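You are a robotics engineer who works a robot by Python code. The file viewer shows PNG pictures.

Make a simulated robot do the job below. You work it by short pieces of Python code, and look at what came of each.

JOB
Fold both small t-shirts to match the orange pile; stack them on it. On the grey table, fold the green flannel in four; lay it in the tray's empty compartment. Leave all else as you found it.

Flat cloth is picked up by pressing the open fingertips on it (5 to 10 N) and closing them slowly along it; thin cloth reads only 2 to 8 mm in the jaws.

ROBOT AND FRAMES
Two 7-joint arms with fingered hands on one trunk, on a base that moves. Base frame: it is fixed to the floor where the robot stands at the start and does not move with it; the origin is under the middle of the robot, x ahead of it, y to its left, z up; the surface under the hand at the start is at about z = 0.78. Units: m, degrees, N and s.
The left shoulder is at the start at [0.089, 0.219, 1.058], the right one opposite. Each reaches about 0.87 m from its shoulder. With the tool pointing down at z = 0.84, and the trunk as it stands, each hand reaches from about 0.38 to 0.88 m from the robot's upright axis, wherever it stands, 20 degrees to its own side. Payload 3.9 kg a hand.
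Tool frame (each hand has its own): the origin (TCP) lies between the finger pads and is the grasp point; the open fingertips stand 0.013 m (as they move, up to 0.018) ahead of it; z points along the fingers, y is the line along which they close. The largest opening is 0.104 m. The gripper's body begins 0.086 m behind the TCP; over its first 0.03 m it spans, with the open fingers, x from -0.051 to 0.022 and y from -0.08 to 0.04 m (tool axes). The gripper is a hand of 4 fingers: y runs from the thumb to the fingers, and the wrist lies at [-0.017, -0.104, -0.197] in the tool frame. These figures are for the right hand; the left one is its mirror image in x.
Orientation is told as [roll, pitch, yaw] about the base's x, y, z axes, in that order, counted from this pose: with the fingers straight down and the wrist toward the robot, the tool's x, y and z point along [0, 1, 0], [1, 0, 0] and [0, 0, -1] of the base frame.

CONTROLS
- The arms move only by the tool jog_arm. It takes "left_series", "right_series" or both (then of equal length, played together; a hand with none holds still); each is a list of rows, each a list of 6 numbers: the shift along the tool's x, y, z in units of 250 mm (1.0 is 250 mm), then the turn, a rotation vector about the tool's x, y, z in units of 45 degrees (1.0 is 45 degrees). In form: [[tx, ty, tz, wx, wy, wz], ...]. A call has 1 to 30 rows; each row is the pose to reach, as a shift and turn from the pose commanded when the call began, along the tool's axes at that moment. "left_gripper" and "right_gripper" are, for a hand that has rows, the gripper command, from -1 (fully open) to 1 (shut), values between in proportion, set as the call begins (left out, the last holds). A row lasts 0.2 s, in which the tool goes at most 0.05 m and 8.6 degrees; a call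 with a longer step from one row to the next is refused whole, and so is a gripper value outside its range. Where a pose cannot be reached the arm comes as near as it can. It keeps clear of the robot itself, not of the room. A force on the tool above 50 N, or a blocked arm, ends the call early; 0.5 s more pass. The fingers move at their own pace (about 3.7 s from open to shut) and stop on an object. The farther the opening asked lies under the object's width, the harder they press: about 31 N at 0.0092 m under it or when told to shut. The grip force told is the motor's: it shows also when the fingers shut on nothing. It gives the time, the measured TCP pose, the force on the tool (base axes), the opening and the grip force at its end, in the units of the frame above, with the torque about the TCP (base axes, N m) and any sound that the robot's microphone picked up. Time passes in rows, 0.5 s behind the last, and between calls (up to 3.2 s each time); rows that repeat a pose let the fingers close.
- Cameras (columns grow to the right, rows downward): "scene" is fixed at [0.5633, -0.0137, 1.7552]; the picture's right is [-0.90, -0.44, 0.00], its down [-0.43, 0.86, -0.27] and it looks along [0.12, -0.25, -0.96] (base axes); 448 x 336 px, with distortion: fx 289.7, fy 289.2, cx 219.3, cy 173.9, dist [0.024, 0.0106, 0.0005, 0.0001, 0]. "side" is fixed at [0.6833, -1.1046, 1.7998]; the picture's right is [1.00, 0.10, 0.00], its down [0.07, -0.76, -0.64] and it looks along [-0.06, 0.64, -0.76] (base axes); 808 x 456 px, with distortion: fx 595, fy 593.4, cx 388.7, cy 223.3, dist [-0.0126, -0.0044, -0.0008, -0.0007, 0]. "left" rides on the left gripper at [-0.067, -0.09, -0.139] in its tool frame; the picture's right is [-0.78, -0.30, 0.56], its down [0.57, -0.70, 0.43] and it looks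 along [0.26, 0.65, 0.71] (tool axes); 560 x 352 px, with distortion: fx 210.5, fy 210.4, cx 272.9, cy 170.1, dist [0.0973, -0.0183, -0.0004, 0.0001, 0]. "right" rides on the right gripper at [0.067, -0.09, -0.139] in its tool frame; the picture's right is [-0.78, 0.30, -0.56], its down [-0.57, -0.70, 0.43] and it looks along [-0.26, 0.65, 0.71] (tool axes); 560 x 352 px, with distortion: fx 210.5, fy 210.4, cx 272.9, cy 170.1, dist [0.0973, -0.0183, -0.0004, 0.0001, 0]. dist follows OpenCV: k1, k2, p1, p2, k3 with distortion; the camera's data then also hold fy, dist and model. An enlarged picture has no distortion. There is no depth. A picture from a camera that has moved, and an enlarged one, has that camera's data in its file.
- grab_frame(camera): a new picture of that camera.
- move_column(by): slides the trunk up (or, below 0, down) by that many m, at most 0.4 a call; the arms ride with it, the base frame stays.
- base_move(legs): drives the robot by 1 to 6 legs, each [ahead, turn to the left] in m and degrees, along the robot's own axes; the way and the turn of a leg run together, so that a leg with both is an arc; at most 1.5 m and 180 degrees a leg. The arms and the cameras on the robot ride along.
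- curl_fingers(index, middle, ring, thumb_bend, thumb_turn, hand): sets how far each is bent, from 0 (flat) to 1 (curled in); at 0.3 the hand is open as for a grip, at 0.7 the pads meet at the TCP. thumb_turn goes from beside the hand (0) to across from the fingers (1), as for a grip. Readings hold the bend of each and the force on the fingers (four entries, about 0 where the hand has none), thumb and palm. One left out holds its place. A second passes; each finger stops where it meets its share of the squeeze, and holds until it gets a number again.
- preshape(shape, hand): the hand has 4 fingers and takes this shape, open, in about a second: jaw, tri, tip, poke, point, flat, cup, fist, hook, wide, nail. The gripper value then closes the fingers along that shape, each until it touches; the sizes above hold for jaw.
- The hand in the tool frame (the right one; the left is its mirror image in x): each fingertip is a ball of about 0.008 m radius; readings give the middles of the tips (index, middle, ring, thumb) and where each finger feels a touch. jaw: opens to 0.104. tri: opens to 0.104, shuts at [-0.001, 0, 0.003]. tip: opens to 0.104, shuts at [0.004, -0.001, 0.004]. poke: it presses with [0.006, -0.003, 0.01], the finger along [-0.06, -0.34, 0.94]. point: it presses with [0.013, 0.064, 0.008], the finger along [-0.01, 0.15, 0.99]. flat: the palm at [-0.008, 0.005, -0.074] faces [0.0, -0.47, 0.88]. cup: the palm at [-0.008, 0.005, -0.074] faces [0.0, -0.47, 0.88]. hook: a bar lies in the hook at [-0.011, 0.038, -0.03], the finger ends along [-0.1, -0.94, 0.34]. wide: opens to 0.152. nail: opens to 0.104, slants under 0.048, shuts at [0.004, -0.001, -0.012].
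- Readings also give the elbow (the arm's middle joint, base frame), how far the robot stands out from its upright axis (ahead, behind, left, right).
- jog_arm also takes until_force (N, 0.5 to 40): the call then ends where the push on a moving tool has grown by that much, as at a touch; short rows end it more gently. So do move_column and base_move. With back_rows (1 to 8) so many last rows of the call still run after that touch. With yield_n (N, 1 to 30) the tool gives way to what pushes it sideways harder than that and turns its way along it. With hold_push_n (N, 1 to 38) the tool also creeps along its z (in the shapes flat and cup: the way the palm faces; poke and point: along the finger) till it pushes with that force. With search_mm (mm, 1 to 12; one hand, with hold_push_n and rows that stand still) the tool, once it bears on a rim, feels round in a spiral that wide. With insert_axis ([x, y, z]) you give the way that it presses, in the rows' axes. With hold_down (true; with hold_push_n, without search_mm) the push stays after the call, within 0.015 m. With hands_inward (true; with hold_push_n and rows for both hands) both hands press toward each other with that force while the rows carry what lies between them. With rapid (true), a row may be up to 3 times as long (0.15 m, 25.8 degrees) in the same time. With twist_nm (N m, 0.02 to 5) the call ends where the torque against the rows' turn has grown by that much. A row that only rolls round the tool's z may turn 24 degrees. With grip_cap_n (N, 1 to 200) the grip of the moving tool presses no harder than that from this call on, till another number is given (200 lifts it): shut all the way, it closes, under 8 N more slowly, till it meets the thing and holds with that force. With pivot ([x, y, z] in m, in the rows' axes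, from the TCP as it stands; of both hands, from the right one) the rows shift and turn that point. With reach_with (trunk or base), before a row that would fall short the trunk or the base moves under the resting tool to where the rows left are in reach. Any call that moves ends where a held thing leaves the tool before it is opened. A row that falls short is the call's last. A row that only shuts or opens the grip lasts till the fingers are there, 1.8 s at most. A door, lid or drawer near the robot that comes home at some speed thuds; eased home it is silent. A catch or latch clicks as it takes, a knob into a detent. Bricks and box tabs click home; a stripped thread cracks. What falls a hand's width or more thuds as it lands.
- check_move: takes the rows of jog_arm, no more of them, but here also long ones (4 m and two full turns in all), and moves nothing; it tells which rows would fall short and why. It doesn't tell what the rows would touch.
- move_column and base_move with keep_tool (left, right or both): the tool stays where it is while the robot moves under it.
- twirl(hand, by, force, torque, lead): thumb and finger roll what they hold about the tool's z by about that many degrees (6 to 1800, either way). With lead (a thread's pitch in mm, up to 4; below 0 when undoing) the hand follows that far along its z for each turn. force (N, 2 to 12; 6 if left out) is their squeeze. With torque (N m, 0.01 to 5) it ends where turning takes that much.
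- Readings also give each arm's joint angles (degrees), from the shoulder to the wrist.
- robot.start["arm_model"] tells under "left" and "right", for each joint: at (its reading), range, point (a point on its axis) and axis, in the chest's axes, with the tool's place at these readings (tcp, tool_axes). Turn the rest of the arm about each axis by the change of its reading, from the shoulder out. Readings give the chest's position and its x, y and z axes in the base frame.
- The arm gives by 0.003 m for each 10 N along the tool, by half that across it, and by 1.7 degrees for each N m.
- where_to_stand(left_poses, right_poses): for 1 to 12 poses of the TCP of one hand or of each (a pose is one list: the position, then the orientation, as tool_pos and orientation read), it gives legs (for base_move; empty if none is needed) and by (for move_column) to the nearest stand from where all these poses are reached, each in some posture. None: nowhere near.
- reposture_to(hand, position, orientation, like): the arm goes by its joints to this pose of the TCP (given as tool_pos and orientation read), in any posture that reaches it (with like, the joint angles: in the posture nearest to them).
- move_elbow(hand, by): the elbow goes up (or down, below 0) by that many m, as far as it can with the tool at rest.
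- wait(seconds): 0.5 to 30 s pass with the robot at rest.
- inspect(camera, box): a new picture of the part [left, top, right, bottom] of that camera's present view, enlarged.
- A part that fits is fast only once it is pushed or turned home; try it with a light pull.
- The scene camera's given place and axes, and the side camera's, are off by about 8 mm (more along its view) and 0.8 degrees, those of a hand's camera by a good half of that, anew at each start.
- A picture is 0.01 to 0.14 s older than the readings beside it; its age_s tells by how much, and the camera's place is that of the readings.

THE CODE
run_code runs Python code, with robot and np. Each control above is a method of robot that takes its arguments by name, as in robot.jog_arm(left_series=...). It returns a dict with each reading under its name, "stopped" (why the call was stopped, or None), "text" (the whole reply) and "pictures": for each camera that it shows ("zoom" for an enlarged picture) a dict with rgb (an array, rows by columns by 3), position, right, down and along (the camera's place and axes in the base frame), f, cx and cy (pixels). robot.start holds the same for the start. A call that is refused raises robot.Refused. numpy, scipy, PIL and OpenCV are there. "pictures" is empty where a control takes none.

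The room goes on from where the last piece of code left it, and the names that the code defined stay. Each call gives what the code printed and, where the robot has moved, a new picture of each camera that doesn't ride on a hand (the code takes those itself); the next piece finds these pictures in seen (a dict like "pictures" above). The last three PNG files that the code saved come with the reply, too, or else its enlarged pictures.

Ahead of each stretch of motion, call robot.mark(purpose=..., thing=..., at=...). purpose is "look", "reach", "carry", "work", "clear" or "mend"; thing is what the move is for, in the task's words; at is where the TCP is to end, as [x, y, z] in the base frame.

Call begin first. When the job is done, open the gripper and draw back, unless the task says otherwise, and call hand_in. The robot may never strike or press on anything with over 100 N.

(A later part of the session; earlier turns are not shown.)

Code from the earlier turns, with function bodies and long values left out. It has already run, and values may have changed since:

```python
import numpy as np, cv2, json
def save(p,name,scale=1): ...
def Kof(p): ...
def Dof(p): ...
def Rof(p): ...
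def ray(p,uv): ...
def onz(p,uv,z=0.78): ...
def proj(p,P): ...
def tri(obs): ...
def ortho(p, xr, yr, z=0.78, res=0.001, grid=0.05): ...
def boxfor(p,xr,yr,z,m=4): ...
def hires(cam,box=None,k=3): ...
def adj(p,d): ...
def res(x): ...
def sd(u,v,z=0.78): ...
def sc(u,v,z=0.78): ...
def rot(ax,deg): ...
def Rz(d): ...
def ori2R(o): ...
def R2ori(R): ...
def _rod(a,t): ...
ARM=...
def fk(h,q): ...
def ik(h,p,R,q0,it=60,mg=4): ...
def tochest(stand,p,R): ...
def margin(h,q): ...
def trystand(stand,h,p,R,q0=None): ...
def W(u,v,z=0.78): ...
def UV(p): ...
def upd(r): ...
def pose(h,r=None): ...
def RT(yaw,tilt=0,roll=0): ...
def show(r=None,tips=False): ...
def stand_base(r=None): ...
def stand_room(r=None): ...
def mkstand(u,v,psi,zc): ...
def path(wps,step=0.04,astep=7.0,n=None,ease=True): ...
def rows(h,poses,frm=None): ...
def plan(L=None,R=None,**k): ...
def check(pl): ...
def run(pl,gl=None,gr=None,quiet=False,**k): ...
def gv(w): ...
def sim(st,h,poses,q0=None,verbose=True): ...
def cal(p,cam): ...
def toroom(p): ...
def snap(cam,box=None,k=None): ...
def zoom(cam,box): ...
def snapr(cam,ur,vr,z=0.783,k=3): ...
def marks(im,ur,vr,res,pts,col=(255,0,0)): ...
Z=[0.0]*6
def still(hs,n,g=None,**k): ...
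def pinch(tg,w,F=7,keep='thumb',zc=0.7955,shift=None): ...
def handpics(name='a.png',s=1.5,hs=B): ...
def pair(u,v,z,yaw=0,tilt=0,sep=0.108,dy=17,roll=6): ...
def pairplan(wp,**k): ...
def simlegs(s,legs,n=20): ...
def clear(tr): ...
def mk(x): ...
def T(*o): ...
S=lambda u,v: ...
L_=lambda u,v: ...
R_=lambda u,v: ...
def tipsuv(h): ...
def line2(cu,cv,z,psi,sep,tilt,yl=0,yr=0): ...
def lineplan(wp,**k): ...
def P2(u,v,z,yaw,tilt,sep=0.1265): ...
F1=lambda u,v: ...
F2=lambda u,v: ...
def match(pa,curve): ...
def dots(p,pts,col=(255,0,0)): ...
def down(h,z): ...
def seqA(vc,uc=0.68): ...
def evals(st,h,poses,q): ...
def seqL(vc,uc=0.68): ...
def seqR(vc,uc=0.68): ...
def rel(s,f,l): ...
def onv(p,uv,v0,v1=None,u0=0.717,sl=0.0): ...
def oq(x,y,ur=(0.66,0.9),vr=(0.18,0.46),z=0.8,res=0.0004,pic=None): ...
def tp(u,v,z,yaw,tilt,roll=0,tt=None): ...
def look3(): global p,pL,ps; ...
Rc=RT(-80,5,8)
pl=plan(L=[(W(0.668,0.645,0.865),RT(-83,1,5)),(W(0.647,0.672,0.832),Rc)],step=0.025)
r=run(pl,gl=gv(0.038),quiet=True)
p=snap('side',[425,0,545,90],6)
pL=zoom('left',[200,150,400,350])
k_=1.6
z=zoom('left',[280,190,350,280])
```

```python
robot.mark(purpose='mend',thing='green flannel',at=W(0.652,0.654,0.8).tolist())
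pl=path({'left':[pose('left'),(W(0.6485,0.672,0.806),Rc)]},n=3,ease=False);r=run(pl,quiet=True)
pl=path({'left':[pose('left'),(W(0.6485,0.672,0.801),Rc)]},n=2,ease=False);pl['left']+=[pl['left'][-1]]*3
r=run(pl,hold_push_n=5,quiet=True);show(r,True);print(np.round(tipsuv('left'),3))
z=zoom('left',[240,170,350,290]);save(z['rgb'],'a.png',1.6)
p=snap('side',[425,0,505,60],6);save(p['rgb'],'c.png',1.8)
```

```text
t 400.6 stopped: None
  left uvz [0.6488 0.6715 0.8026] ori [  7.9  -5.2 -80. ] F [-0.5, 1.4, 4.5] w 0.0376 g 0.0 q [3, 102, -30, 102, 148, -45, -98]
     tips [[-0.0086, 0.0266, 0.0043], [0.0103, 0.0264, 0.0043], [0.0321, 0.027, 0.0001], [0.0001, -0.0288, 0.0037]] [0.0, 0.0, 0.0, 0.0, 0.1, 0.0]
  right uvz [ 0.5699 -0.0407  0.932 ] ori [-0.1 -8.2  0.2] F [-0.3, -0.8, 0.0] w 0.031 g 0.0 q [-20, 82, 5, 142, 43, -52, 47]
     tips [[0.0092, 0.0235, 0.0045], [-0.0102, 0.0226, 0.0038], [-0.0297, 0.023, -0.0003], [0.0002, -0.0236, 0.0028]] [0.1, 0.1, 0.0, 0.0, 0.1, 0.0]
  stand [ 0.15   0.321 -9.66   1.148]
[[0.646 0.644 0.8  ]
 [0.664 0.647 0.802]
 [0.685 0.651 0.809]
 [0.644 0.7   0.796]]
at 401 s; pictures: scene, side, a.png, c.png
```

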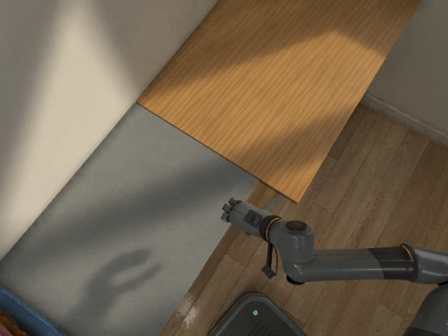

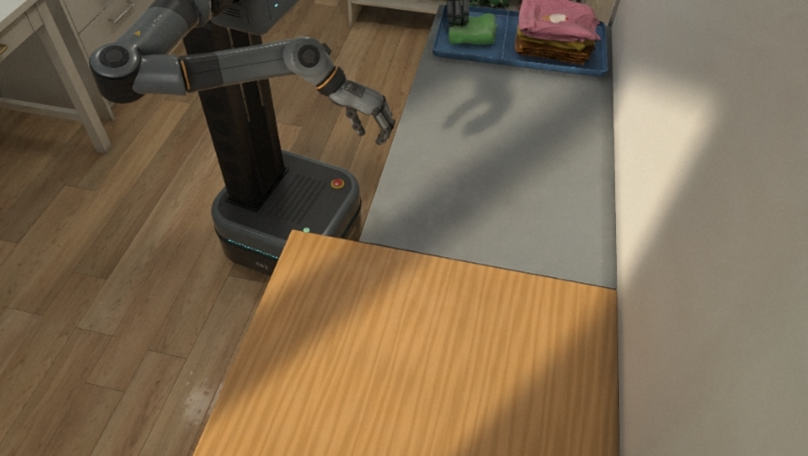

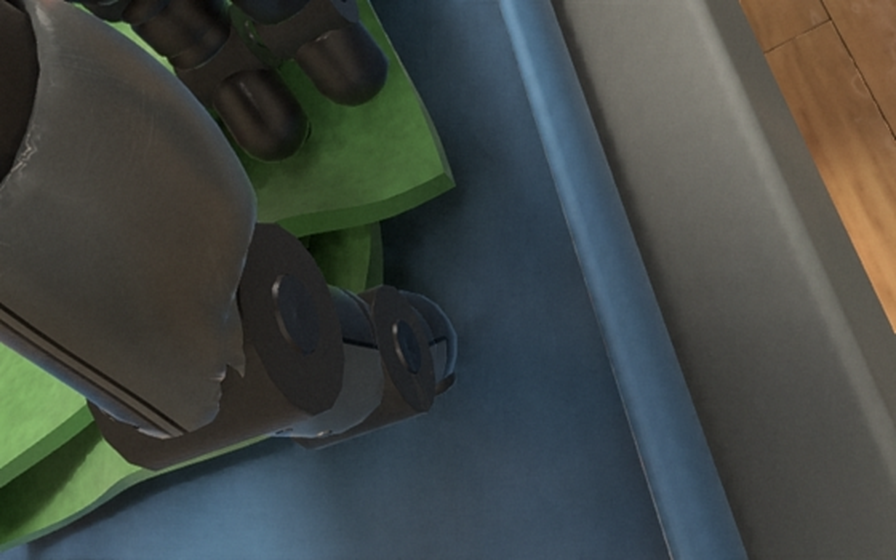

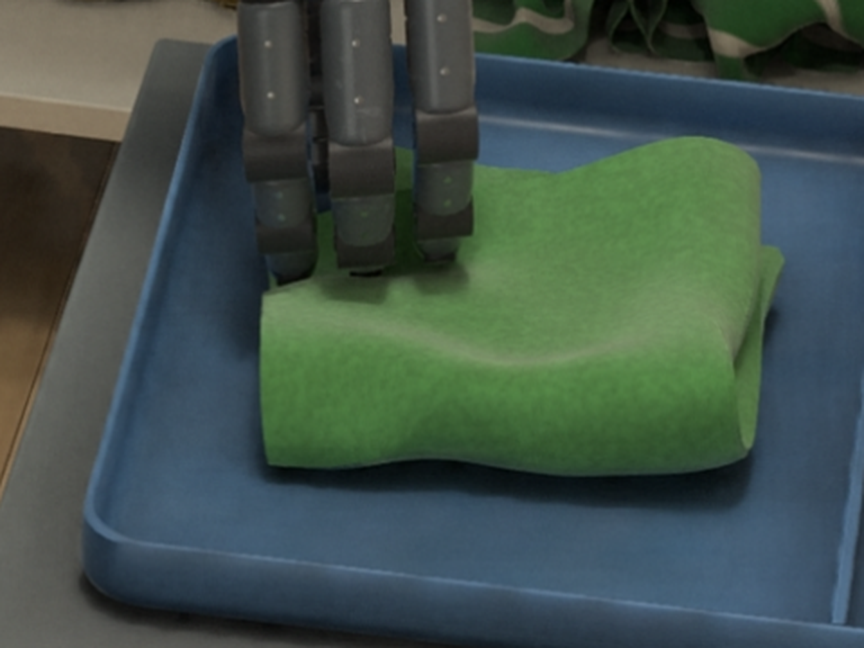

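```python
p0,R0_=pose('left');tipm=p0+R0_@np.array([0.0103,0.0264,0.0043]);nr=7;pl=[]
for i in range(nr+3):
    f=min(1,(i+1)/nr);R=RT(-80,6.5+12*f,8);pl.append((tipm-R@np.array([0.0103,0.0264-0.019*f,0.0043]),R))
r=run({'left':pl},gl=1.0,hold_push_n=4,quiet=True);show(r,True);print(np.round(tipsuv('left'),3))
z=zoom('left',[240,170,350,290]);save(z['rgb'],'a.png',1.6)
p=snap('side',[425,0,505,60],6);save(p['rgb'],'c.png',1.8)
```

```text
t 403.1 stopped: None
  left uvz [0.6517 0.6535 0.804 ] ori [  8.1 -18.2 -79.9] F [-0.3, 0.4, 4.1] w 0.0 g 15.6 q [-1, 96, -26, 94, 161, -52, -110]
     tips [[-0.007, 0.0058, 0.0047], [0.0109, 0.0058, 0.005], [0.0289, 0.001, -0.0004], [0.0021, -0.008, 0.0035]] [0.1, 0.1, 0.0, 0.0, 0.0, 0.0]
  right uvz [ 0.5699 -0.0408  0.932 ] ori [-0.1 -8.2  0.2] F [-0.2, -0.8, -0.1] w 0.031 g 0.0 q [-20, 82, 5, 142, 43, -52, 47]
     tips [[0.0092, 0.0235, 0.0045], [-0.0102, 0.0226, 0.0038], [-0.0297, 0.023, -0.0003], [0.0002, -0.0236, 0.0028]] [0.0, 0.0, 0.0, 0.0, 0.0, 0.1]
  stand [ 0.15   0.321 -9.665  1.148]
[[0.647 0.645 0.8  ]
 [0.664 0.649 0.803]
 [0.68  0.659 0.809]
 [0.653 0.66  0.798]]
at 403 s; pictures: scene, side, a.png, c.png
```

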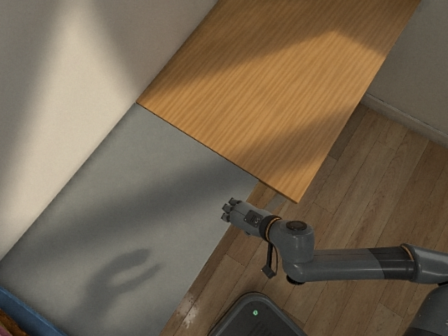

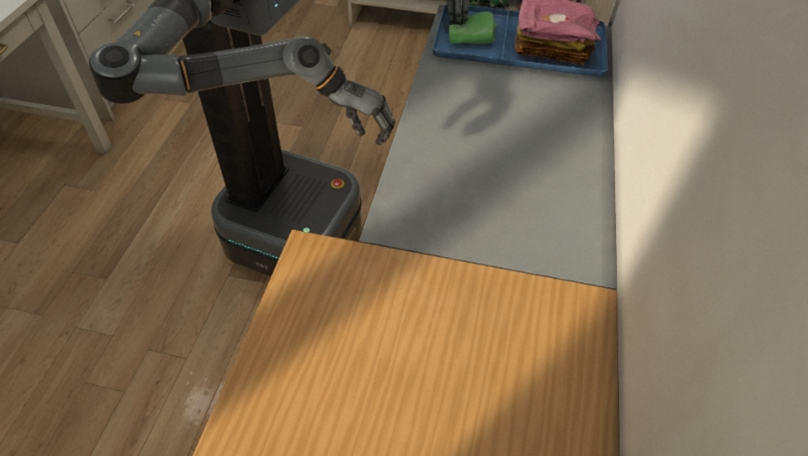

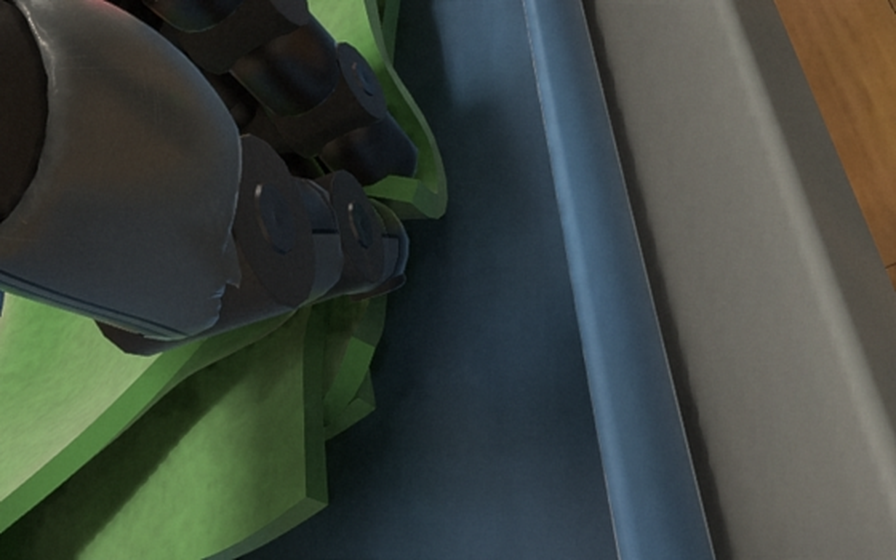

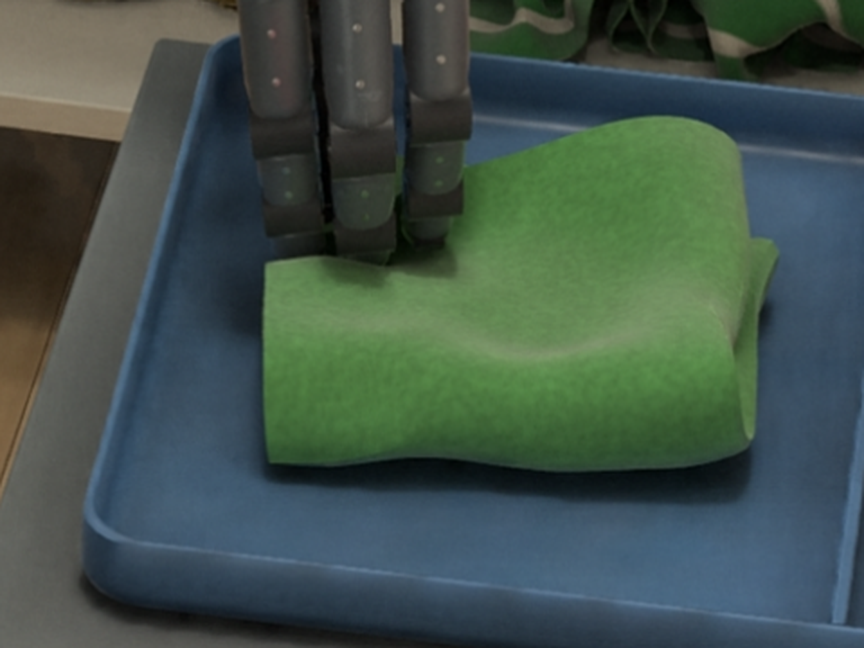

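```python
robot.mark(purpose='mend',thing='green flannel',at=W(0.677,0.686,0.825).tolist())
pl=plan(L=[(W(0.653,0.657,0.82),RT(-81,16,6)),(W(0.665,0.672,0.831),RT(-85,14,3)),(W(0.677,0.686,0.826),RT(-89,13,0))],step=0.011);print(len(pl['left']));check(pl)
r=run(pl,quiet=True);show(r,True);print(np.round(tipsuv('left'),3))
pL=zoom('left',[200,130,400,330]);save(pL['rgb'],'a.png',1.8)
p=snap('side',[425,0,505,60],6);save(p['rgb'],'c.png',1.8)
```

```text
8
every row is in reach
left fingertips at the last pose, as now bent (base frame): [[0.756, 0.58, 0.821], [0.774, 0.578, 0.82], [0.793, 0.582, 0.824], [0.767, 0.593, 0.818]]
t 405.3 stopped: None
  left uvz [0.6769 0.6858 0.8232] ori [ -0.  -13.2 -89.2] F [-0.4, 0.3, 0.0] w 0.0 g 14.4 q [14, 84, -25, 80, 138, -77, -96]
     tips [[-0.0073, 0.0051, 0.004], [0.0109, 0.0058, 0.005], [0.0294, -0.0001, -0.0003], [0.0022, -0.0073, 0.0045]] [0.1, 0.1, 0.0, 0.1, 0.0, 0.0]
  right uvz [ 0.5701 -0.0405  0.932 ] ori [-0.1 -8.1  0.2] F [0.1, -0.6, 0.0] w 0.031 g 0.3 q [-20, 82, 5, 142, 43, -52, 47]
     tips [[0.0092, 0.0235, 0.0045], [-0.0102, 0.0226, 0.0038], [-0.0297, 0.023, -0.0003], [0.0002, -0.0236, 0.0028]] [0.1, 0.1, 0.1, 0.0, 0.0, 0.0]
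  stand [ 0.151  0.321 -9.671  1.148]
[[0.67  0.68  0.82 ]
 [0.688 0.679 0.82 ]
 [0.706 0.686 0.823]
 [0.679 0.692 0.817]]
at 405 s; pictures: scene, side, a.png, c.png
```

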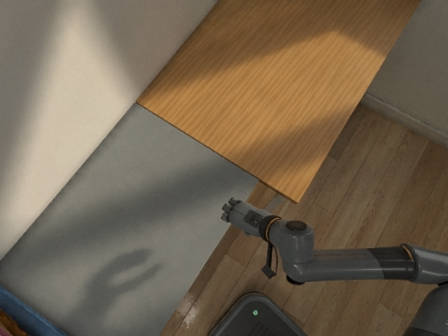

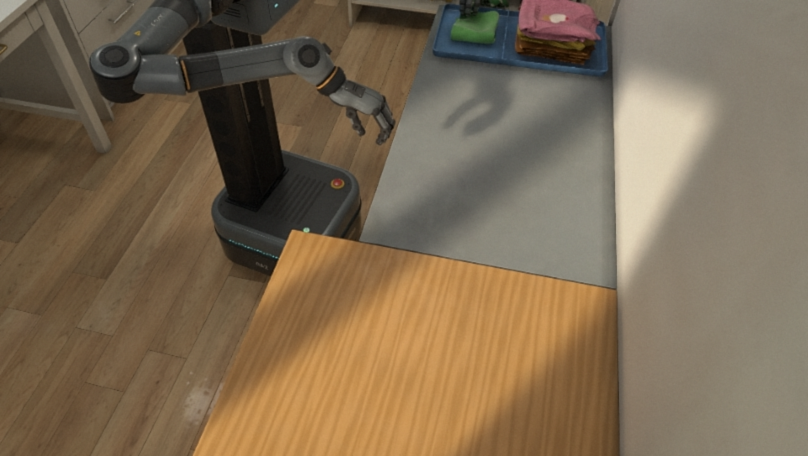

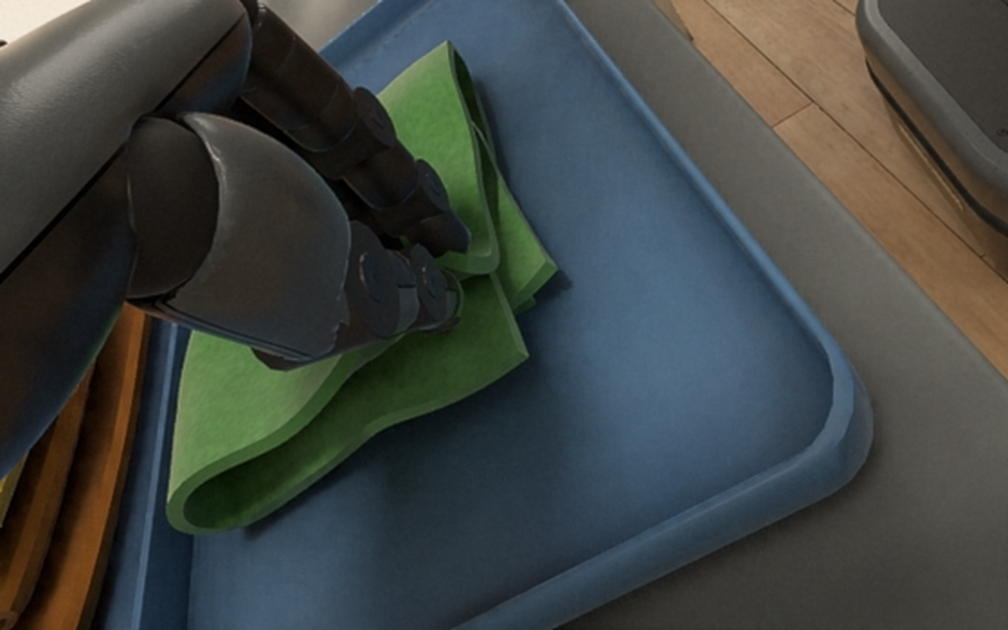

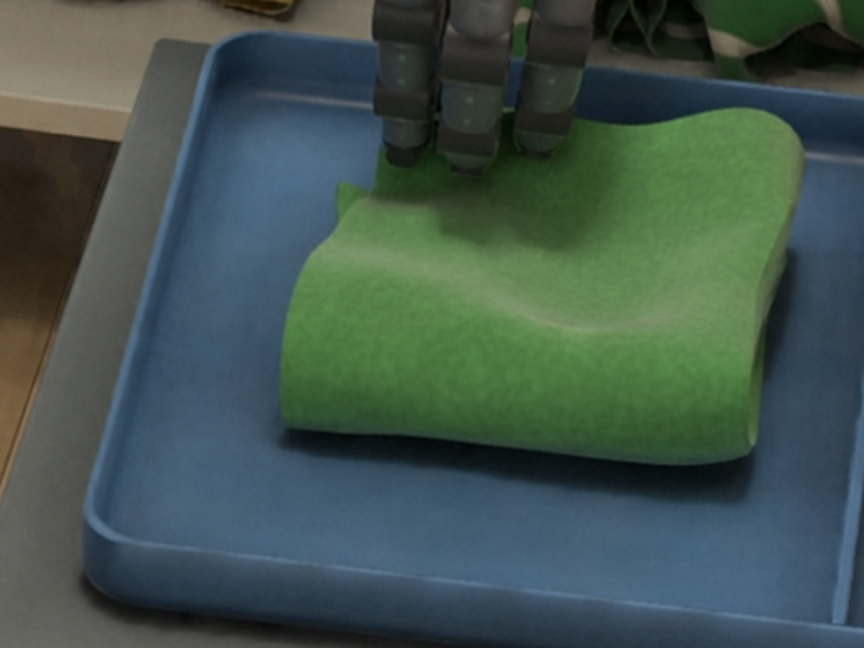

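```python
robot.mark(purpose='clear',thing='green flannel',at=W(0.66,0.71,0.9).tolist())
p1=plan(L=[(W(0.677,0.698,0.824),RT(-89,7))],n=4,ease=False)
p2=path({'left':[p1['left'][-1],(W(0.677,0.722,0.826),RT(-88,3)),(W(0.675,0.732,0.85),RT(-86,0)),(W(0.66,0.71,0.9),RT(-80,0))]},step=0.02)
pl={'left':p1['left']+p2['left']};check(pl)
r=run(pl,gl=gv(0.026),quiet=True);show(r,True)
pL=snap('left');save(pL['rgb'],'a.png',2)
p=snap('side',[425,0,545,90],6);save(p['rgb'],'c.png',1.6)
z=zoom('left',[220,130,380,300]);save(z['rgb'],'b.png',1.8)
```

```text
every row is in reach
left fingertips at the last pose, as now bent (base frame): [[0.744, 0.607, 0.896], [0.762, 0.607, 0.895], [0.78, 0.613, 0.9], [0.753, 0.619, 0.896]]
t 408.1 stopped: None
  left uvz [0.6599 0.7095 0.9004] ori [ -0.2   0.2 -80. ] F [-0.3, 0.2, 0.0] w 0.0271 g 0.1 q [5, 108, -21, 96, 145, -64, -84]
     tips [[-0.0092, 0.0208, 0.0042], [0.011, 0.0213, 0.0037], [0.0314, 0.0208, -0.0006], [0.0003, -0.0221, 0.0036]] [0.1, 0.1, 0.0, 0.1, 0.0, 0.1]
  right uvz [ 0.5703 -0.0407  0.9319] ori [-0.2 -8.1  0.2] F [0.0, -0.6, 0.1] w 0.031 g 0.0 q [-20, 82, 5, 142, 43, -52, 48]
     tips [[0.0092, 0.0235, 0.0045], [-0.0102, 0.0226, 0.0038], [-0.0297, 0.023, -0.0003], [0.0002, -0.0236, 0.0028]] [0.0, 0.0, 0.0, 0.0, 0.0, 0.1]
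  stand [ 0.151  0.321 -9.665  1.148]
at 408 s; pictures: scene, side, a.png, c.png, b.png
```

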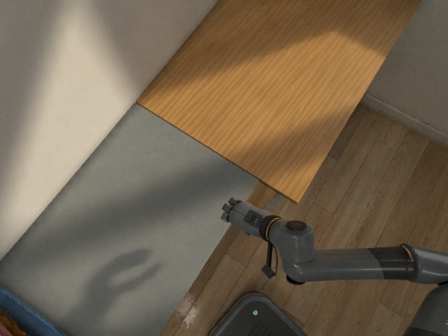

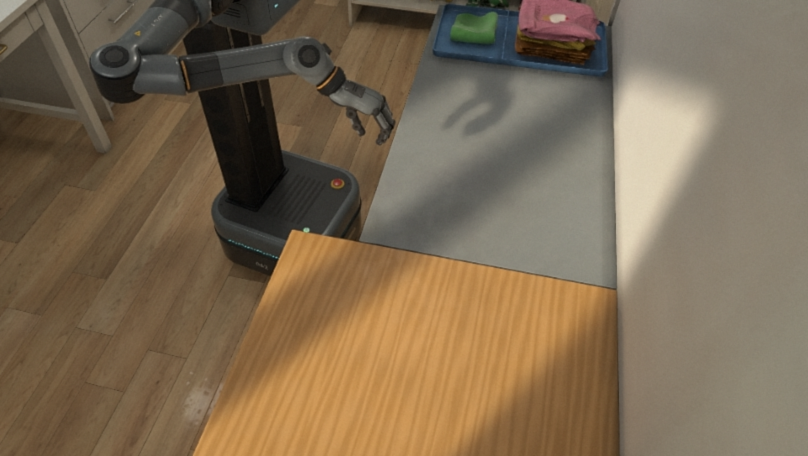

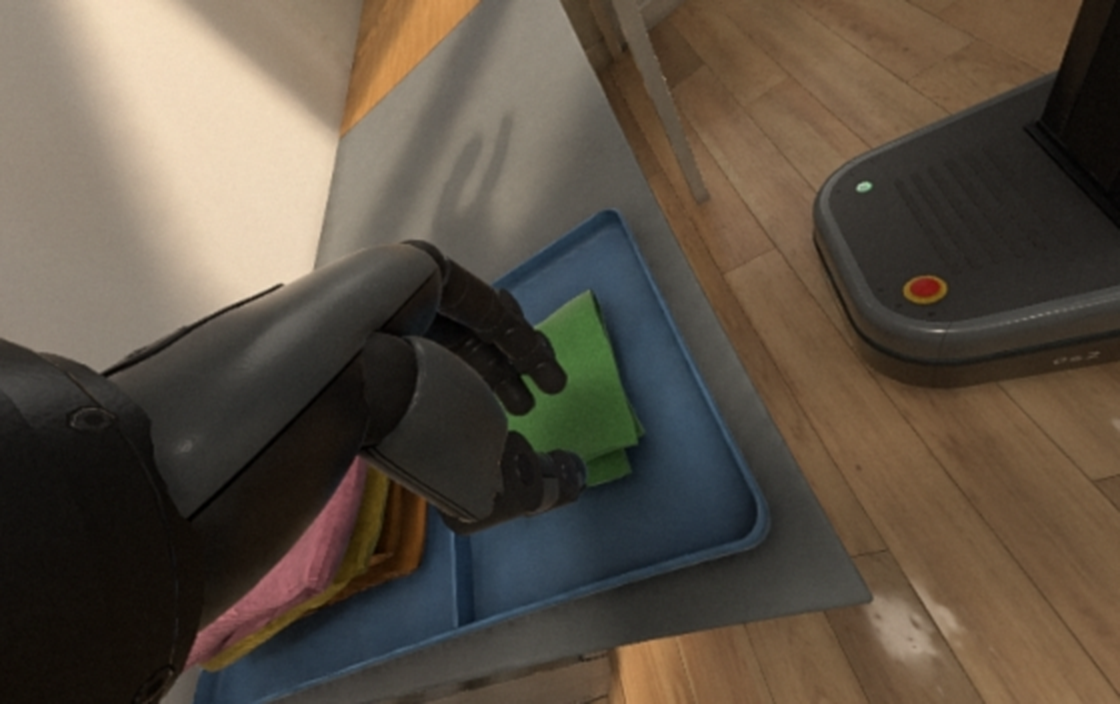

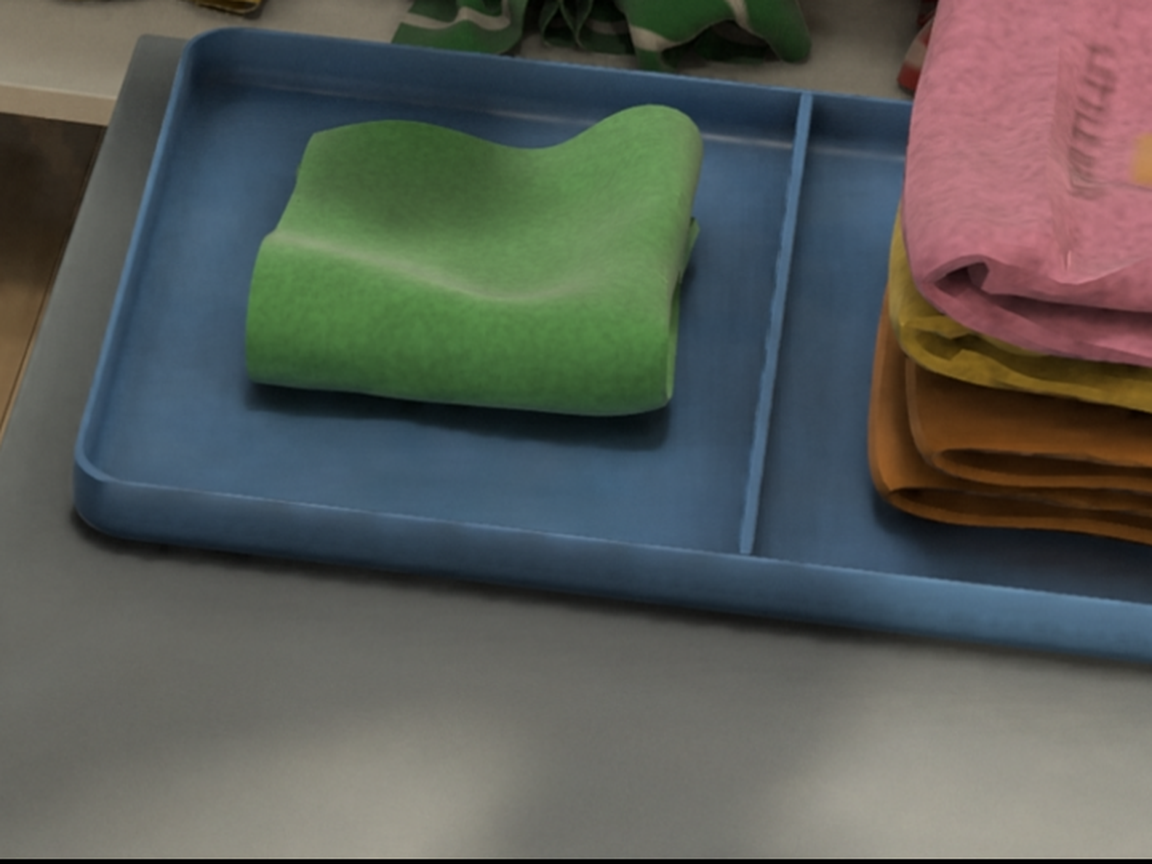

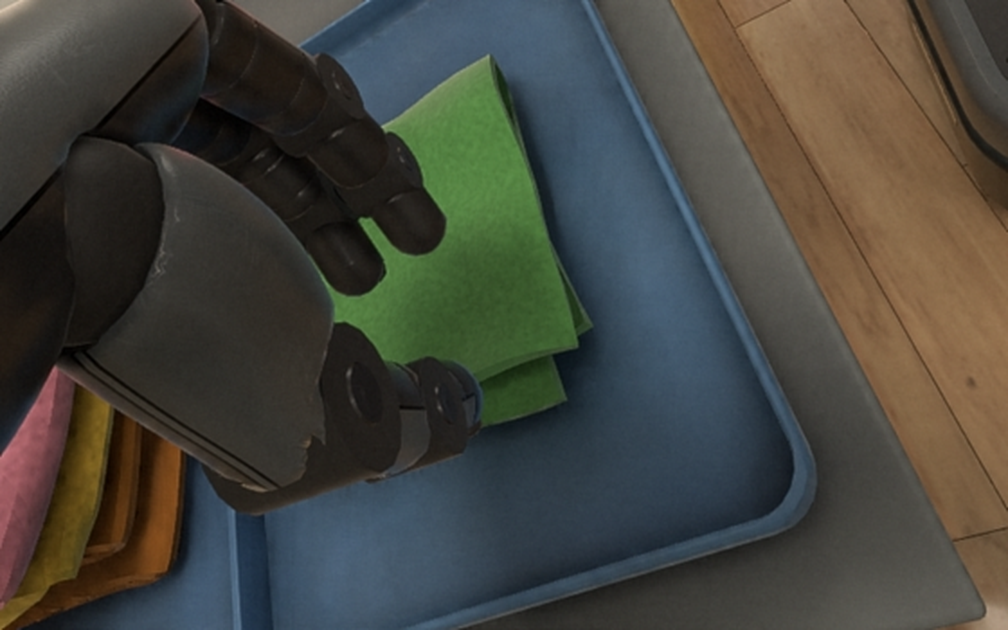

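```python
k_=1.6
print('top',T((p,(313/k_,134/k_)),(z,(578/1.8,347/1.8))),'2nd',onz(z,(593/1.8,327/1.8),0.796),'3rd',onz(z,(566/1.8,400/1.8),0.802))
pl=plan(L=[(W(0.62,0.68,0.945),RT(-60,6)),(W(0.575,0.66,0.965),RT(-25,14))],R=[(W(0.57,-0.045,0.94),RT(0,8)),(W(0.57,-0.05,0.95),RT(0,8))]);print(len(pl['left']));check(pl)
_=sim(stand_base(),'left',pl['left'][2::3]+pl['left'][-1:])
```

```text
top (array([0.657, 0.695, 0.806]), array([0.002, 0.002])) 2nd [0.65536371 0.6874161  0.796     ] 3rd [0.66909609 0.70891585 0.802     ]
11
left hand would fall short: row 10, 11 (row 10: joint 1, 4 at its end (1 is at the shoulder); short by 0.003 m and 2.0 degrees; another posture of the arm reaches the last pose; with reach_with the robot looks for a place from which the rows are in reach)
left fingertips at the last pose, as now bent (base frame): [[0.673, 0.556, 0.966], [0.684, 0.572, 0.966], [0.694, 0.59, 0.97], [0.642, 0.586, 0.956]]
right fingertips at the last pose, as now bent (base frame): [[0.582, -0.121, 0.949], [0.578, -0.141, 0.949], [0.576, -0.161, 0.953], [0.535, -0.124, 0.944]]
   left [0.63 0.69 0.93] [ 81 122 -97 112 145 -55 -74] err 0.0 0.0 m 19 elb [0.28 0.8  1.25]
   left [0.6  0.67 0.95] [  88  138 -102  129  136  -43  -55] err 0.0 0.0 m 9 elb [0.2  0.79 1.24]
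   left [0.58 0.66 0.96] [ 70 143 -90 140 137 -23 -42] err 0.023 2.7 m 4 elb [0.18 0.77 1.28]
   left [0.58 0.66 0.96] [ 63 143 -86 140 136 -14 -35] err 0.042 1.1 m 4 elb [0.19 0.76 1.3 ]
at 408 s; pictures: scene, side
```

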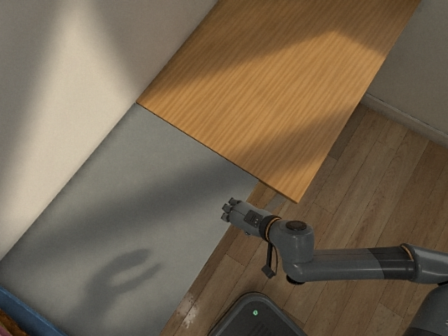

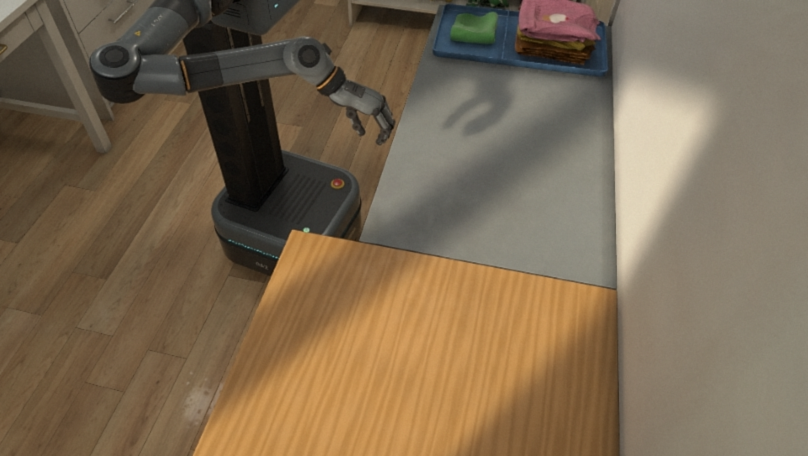

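```python
pl=plan(L=[(W(0.635,0.70,0.955),RT(-68,4)),(W(0.615,0.70,1.0),RT(-55,8))],R=[(W(0.57,-0.0407,0.932),RT(0.2,8.1))]*2,n=10)
txt=robot.check_move(left_series=rows('left',pl['left']))['text'];print(txt)
if 'every row' in txt:
    robot.mark(purpose='clear',thing='green flannel',at=W(0.615,0.70,1.0).tolist())
    r=upd(robot.jog_arm(left_series=rows('left',pl['left']),right_series=[Z]*len(pl['left']),left_gripper=-1.0,right_gripper=-1.0));show(r)
    p=snap('side',[425,0,620,100],5);save(p['rgb'],'c.png',1.5)
    pL=snap('left');save(pL['rgb'],'a.png',2)
```

```text
every row is in reach
left fingertips at the last pose, as now bent (base frame): [[0.706, 0.586, 0.999], [0.724, 0.595, 0.999], [0.742, 0.605, 1.003], [0.695, 0.628, 0.994]]
t 410.4 stopped: None
  left uvz [0.6147 0.7006 0.9998] ori [  0.3  -8.2 -54.7] F [-0.3, 0.2, -0.2] w 0.0964 g 0.1 q [53, 135, -69, 116, 163, -51, -74]
  right uvz [ 0.5703 -0.0405  0.932 ] ori [-0.1 -8.1  0.2] F [-0.1, -0.7, 0.2] w 0.095 g 0.0 q [-20, 82, 5, 142, 43, -52, 47]
  stand [ 0.151  0.321 -9.665  1.147]
at 411 s; pictures: scene, side, c.png, a.png
```

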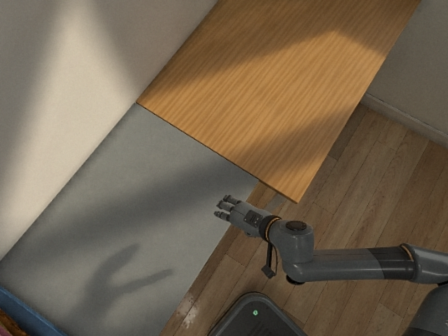

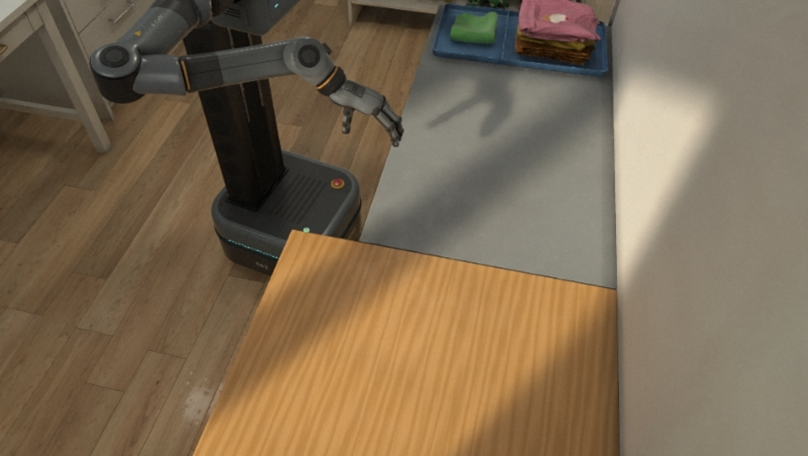

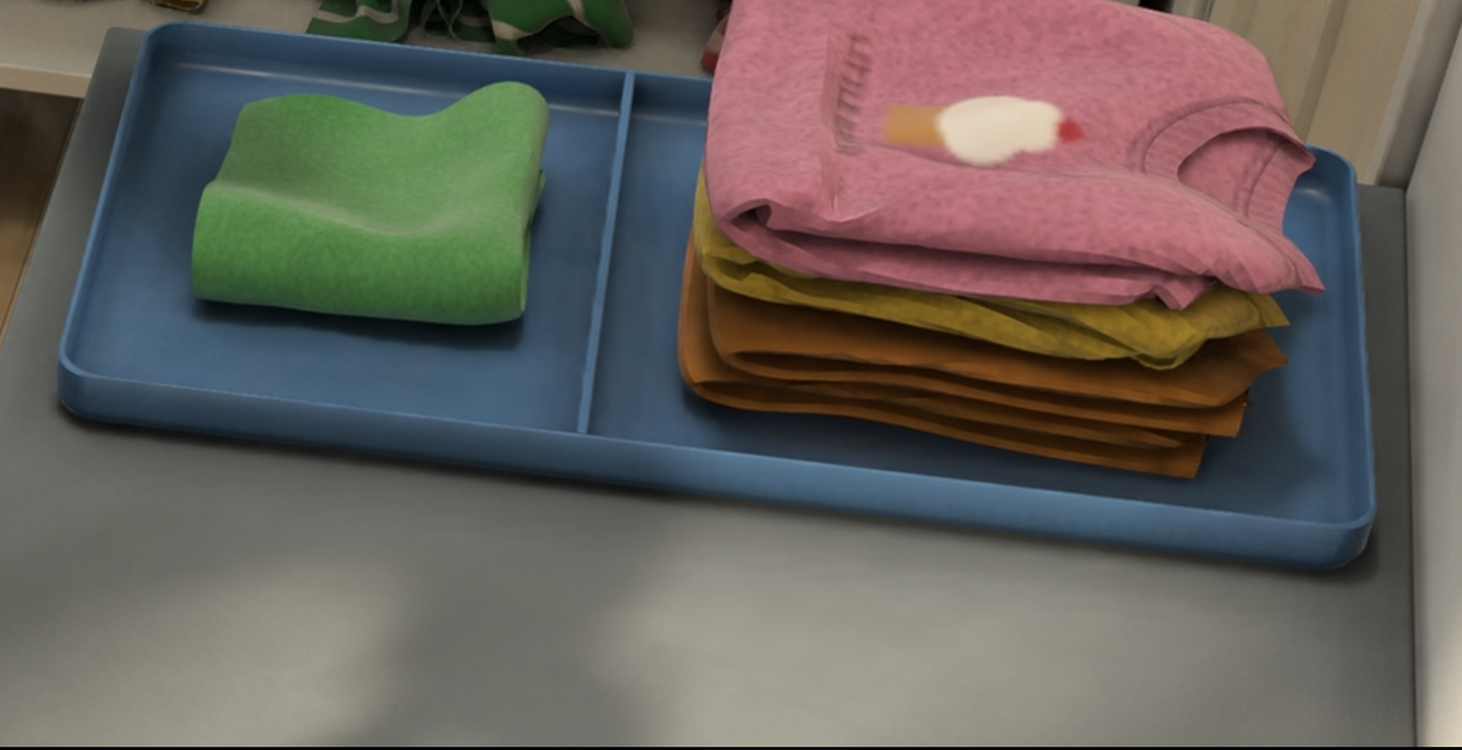

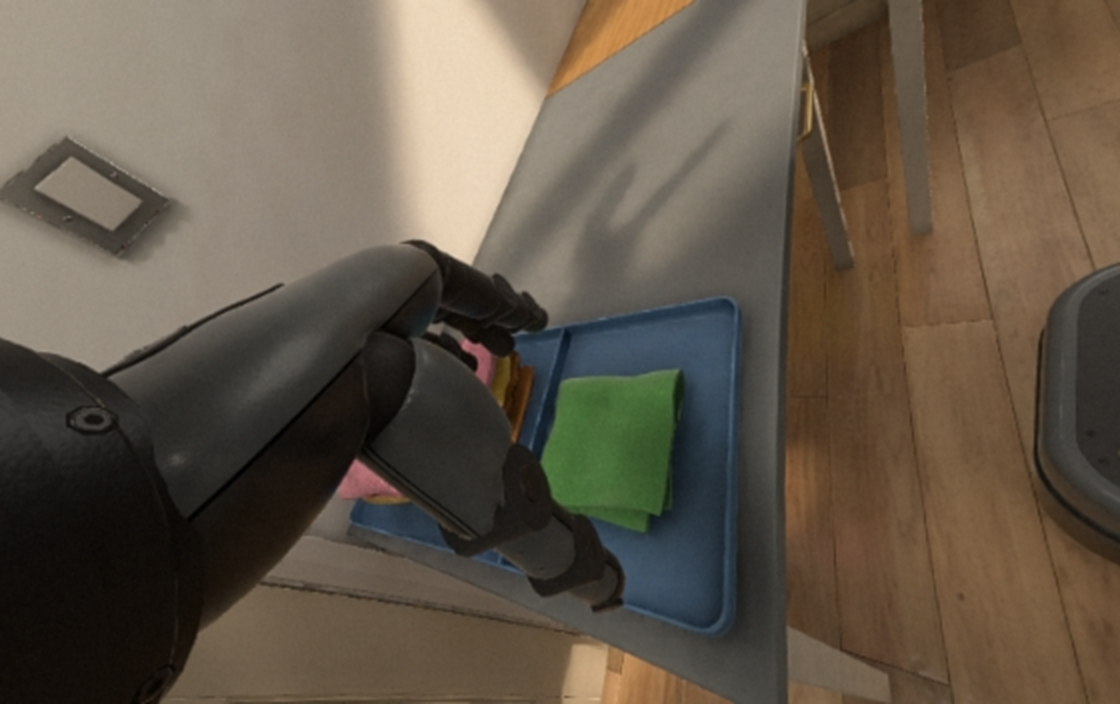

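```python
z=zoom('left',[250,140,390,320]);save(ortho(z,(0.6,0.83),(0.48,0.78),z=0.803,res=0.0004),'a.png',1)
now=robot.grab_frame(camera='side')['pictures']['side']['rgb'];save(np.vstack([robot.start['pictures']['side']['rgb'],now]),'b.png',1.3)
```

```text
at 414 s; pictures: a.png, b.png
```

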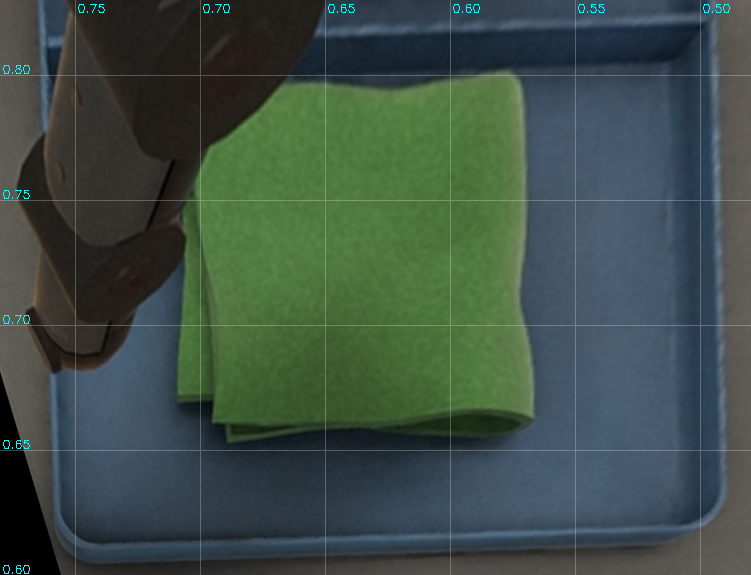

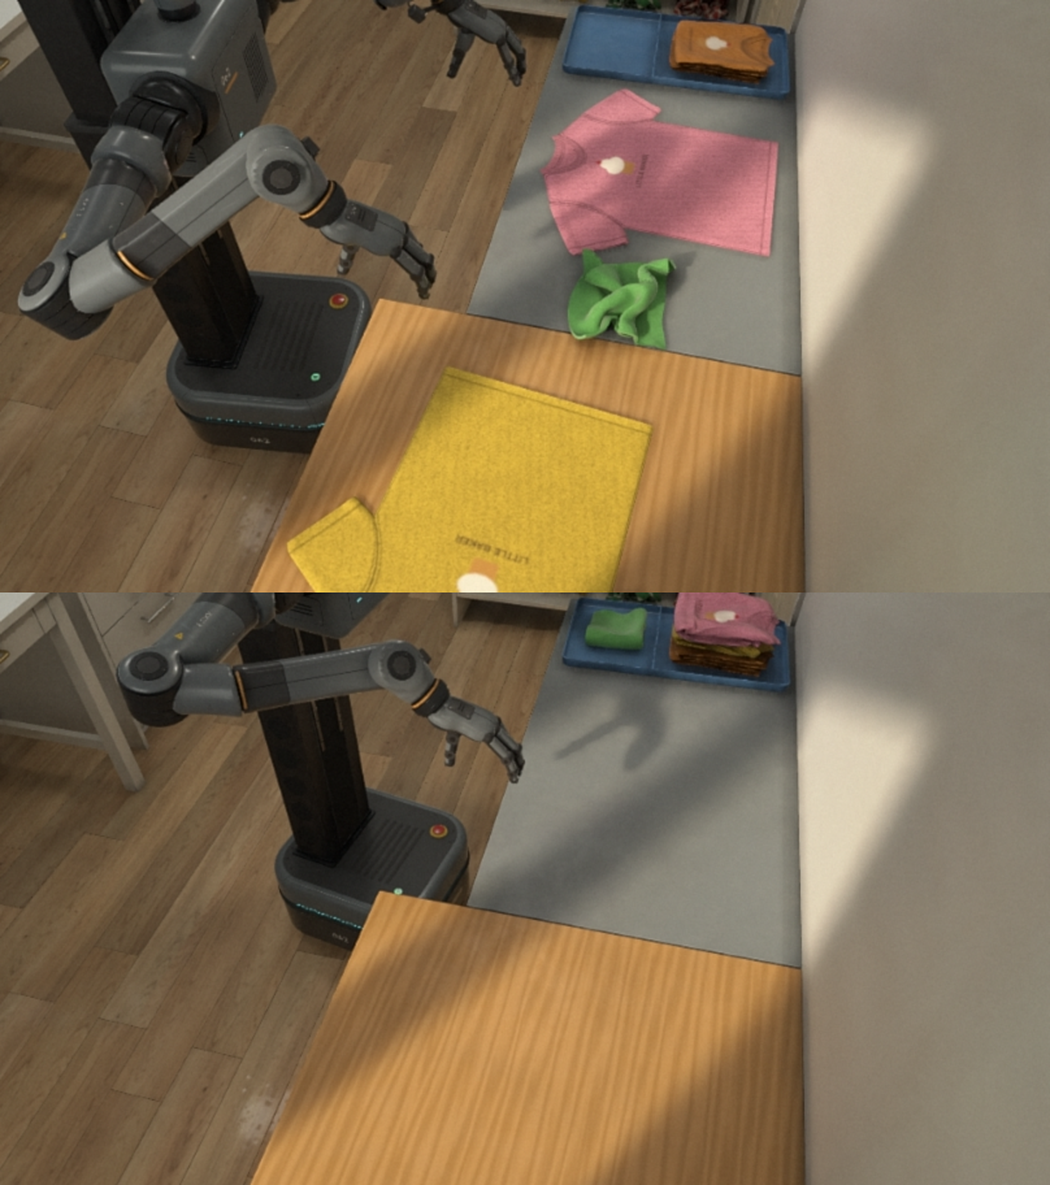

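Request:
hand_in()

```text
Handed in.
```

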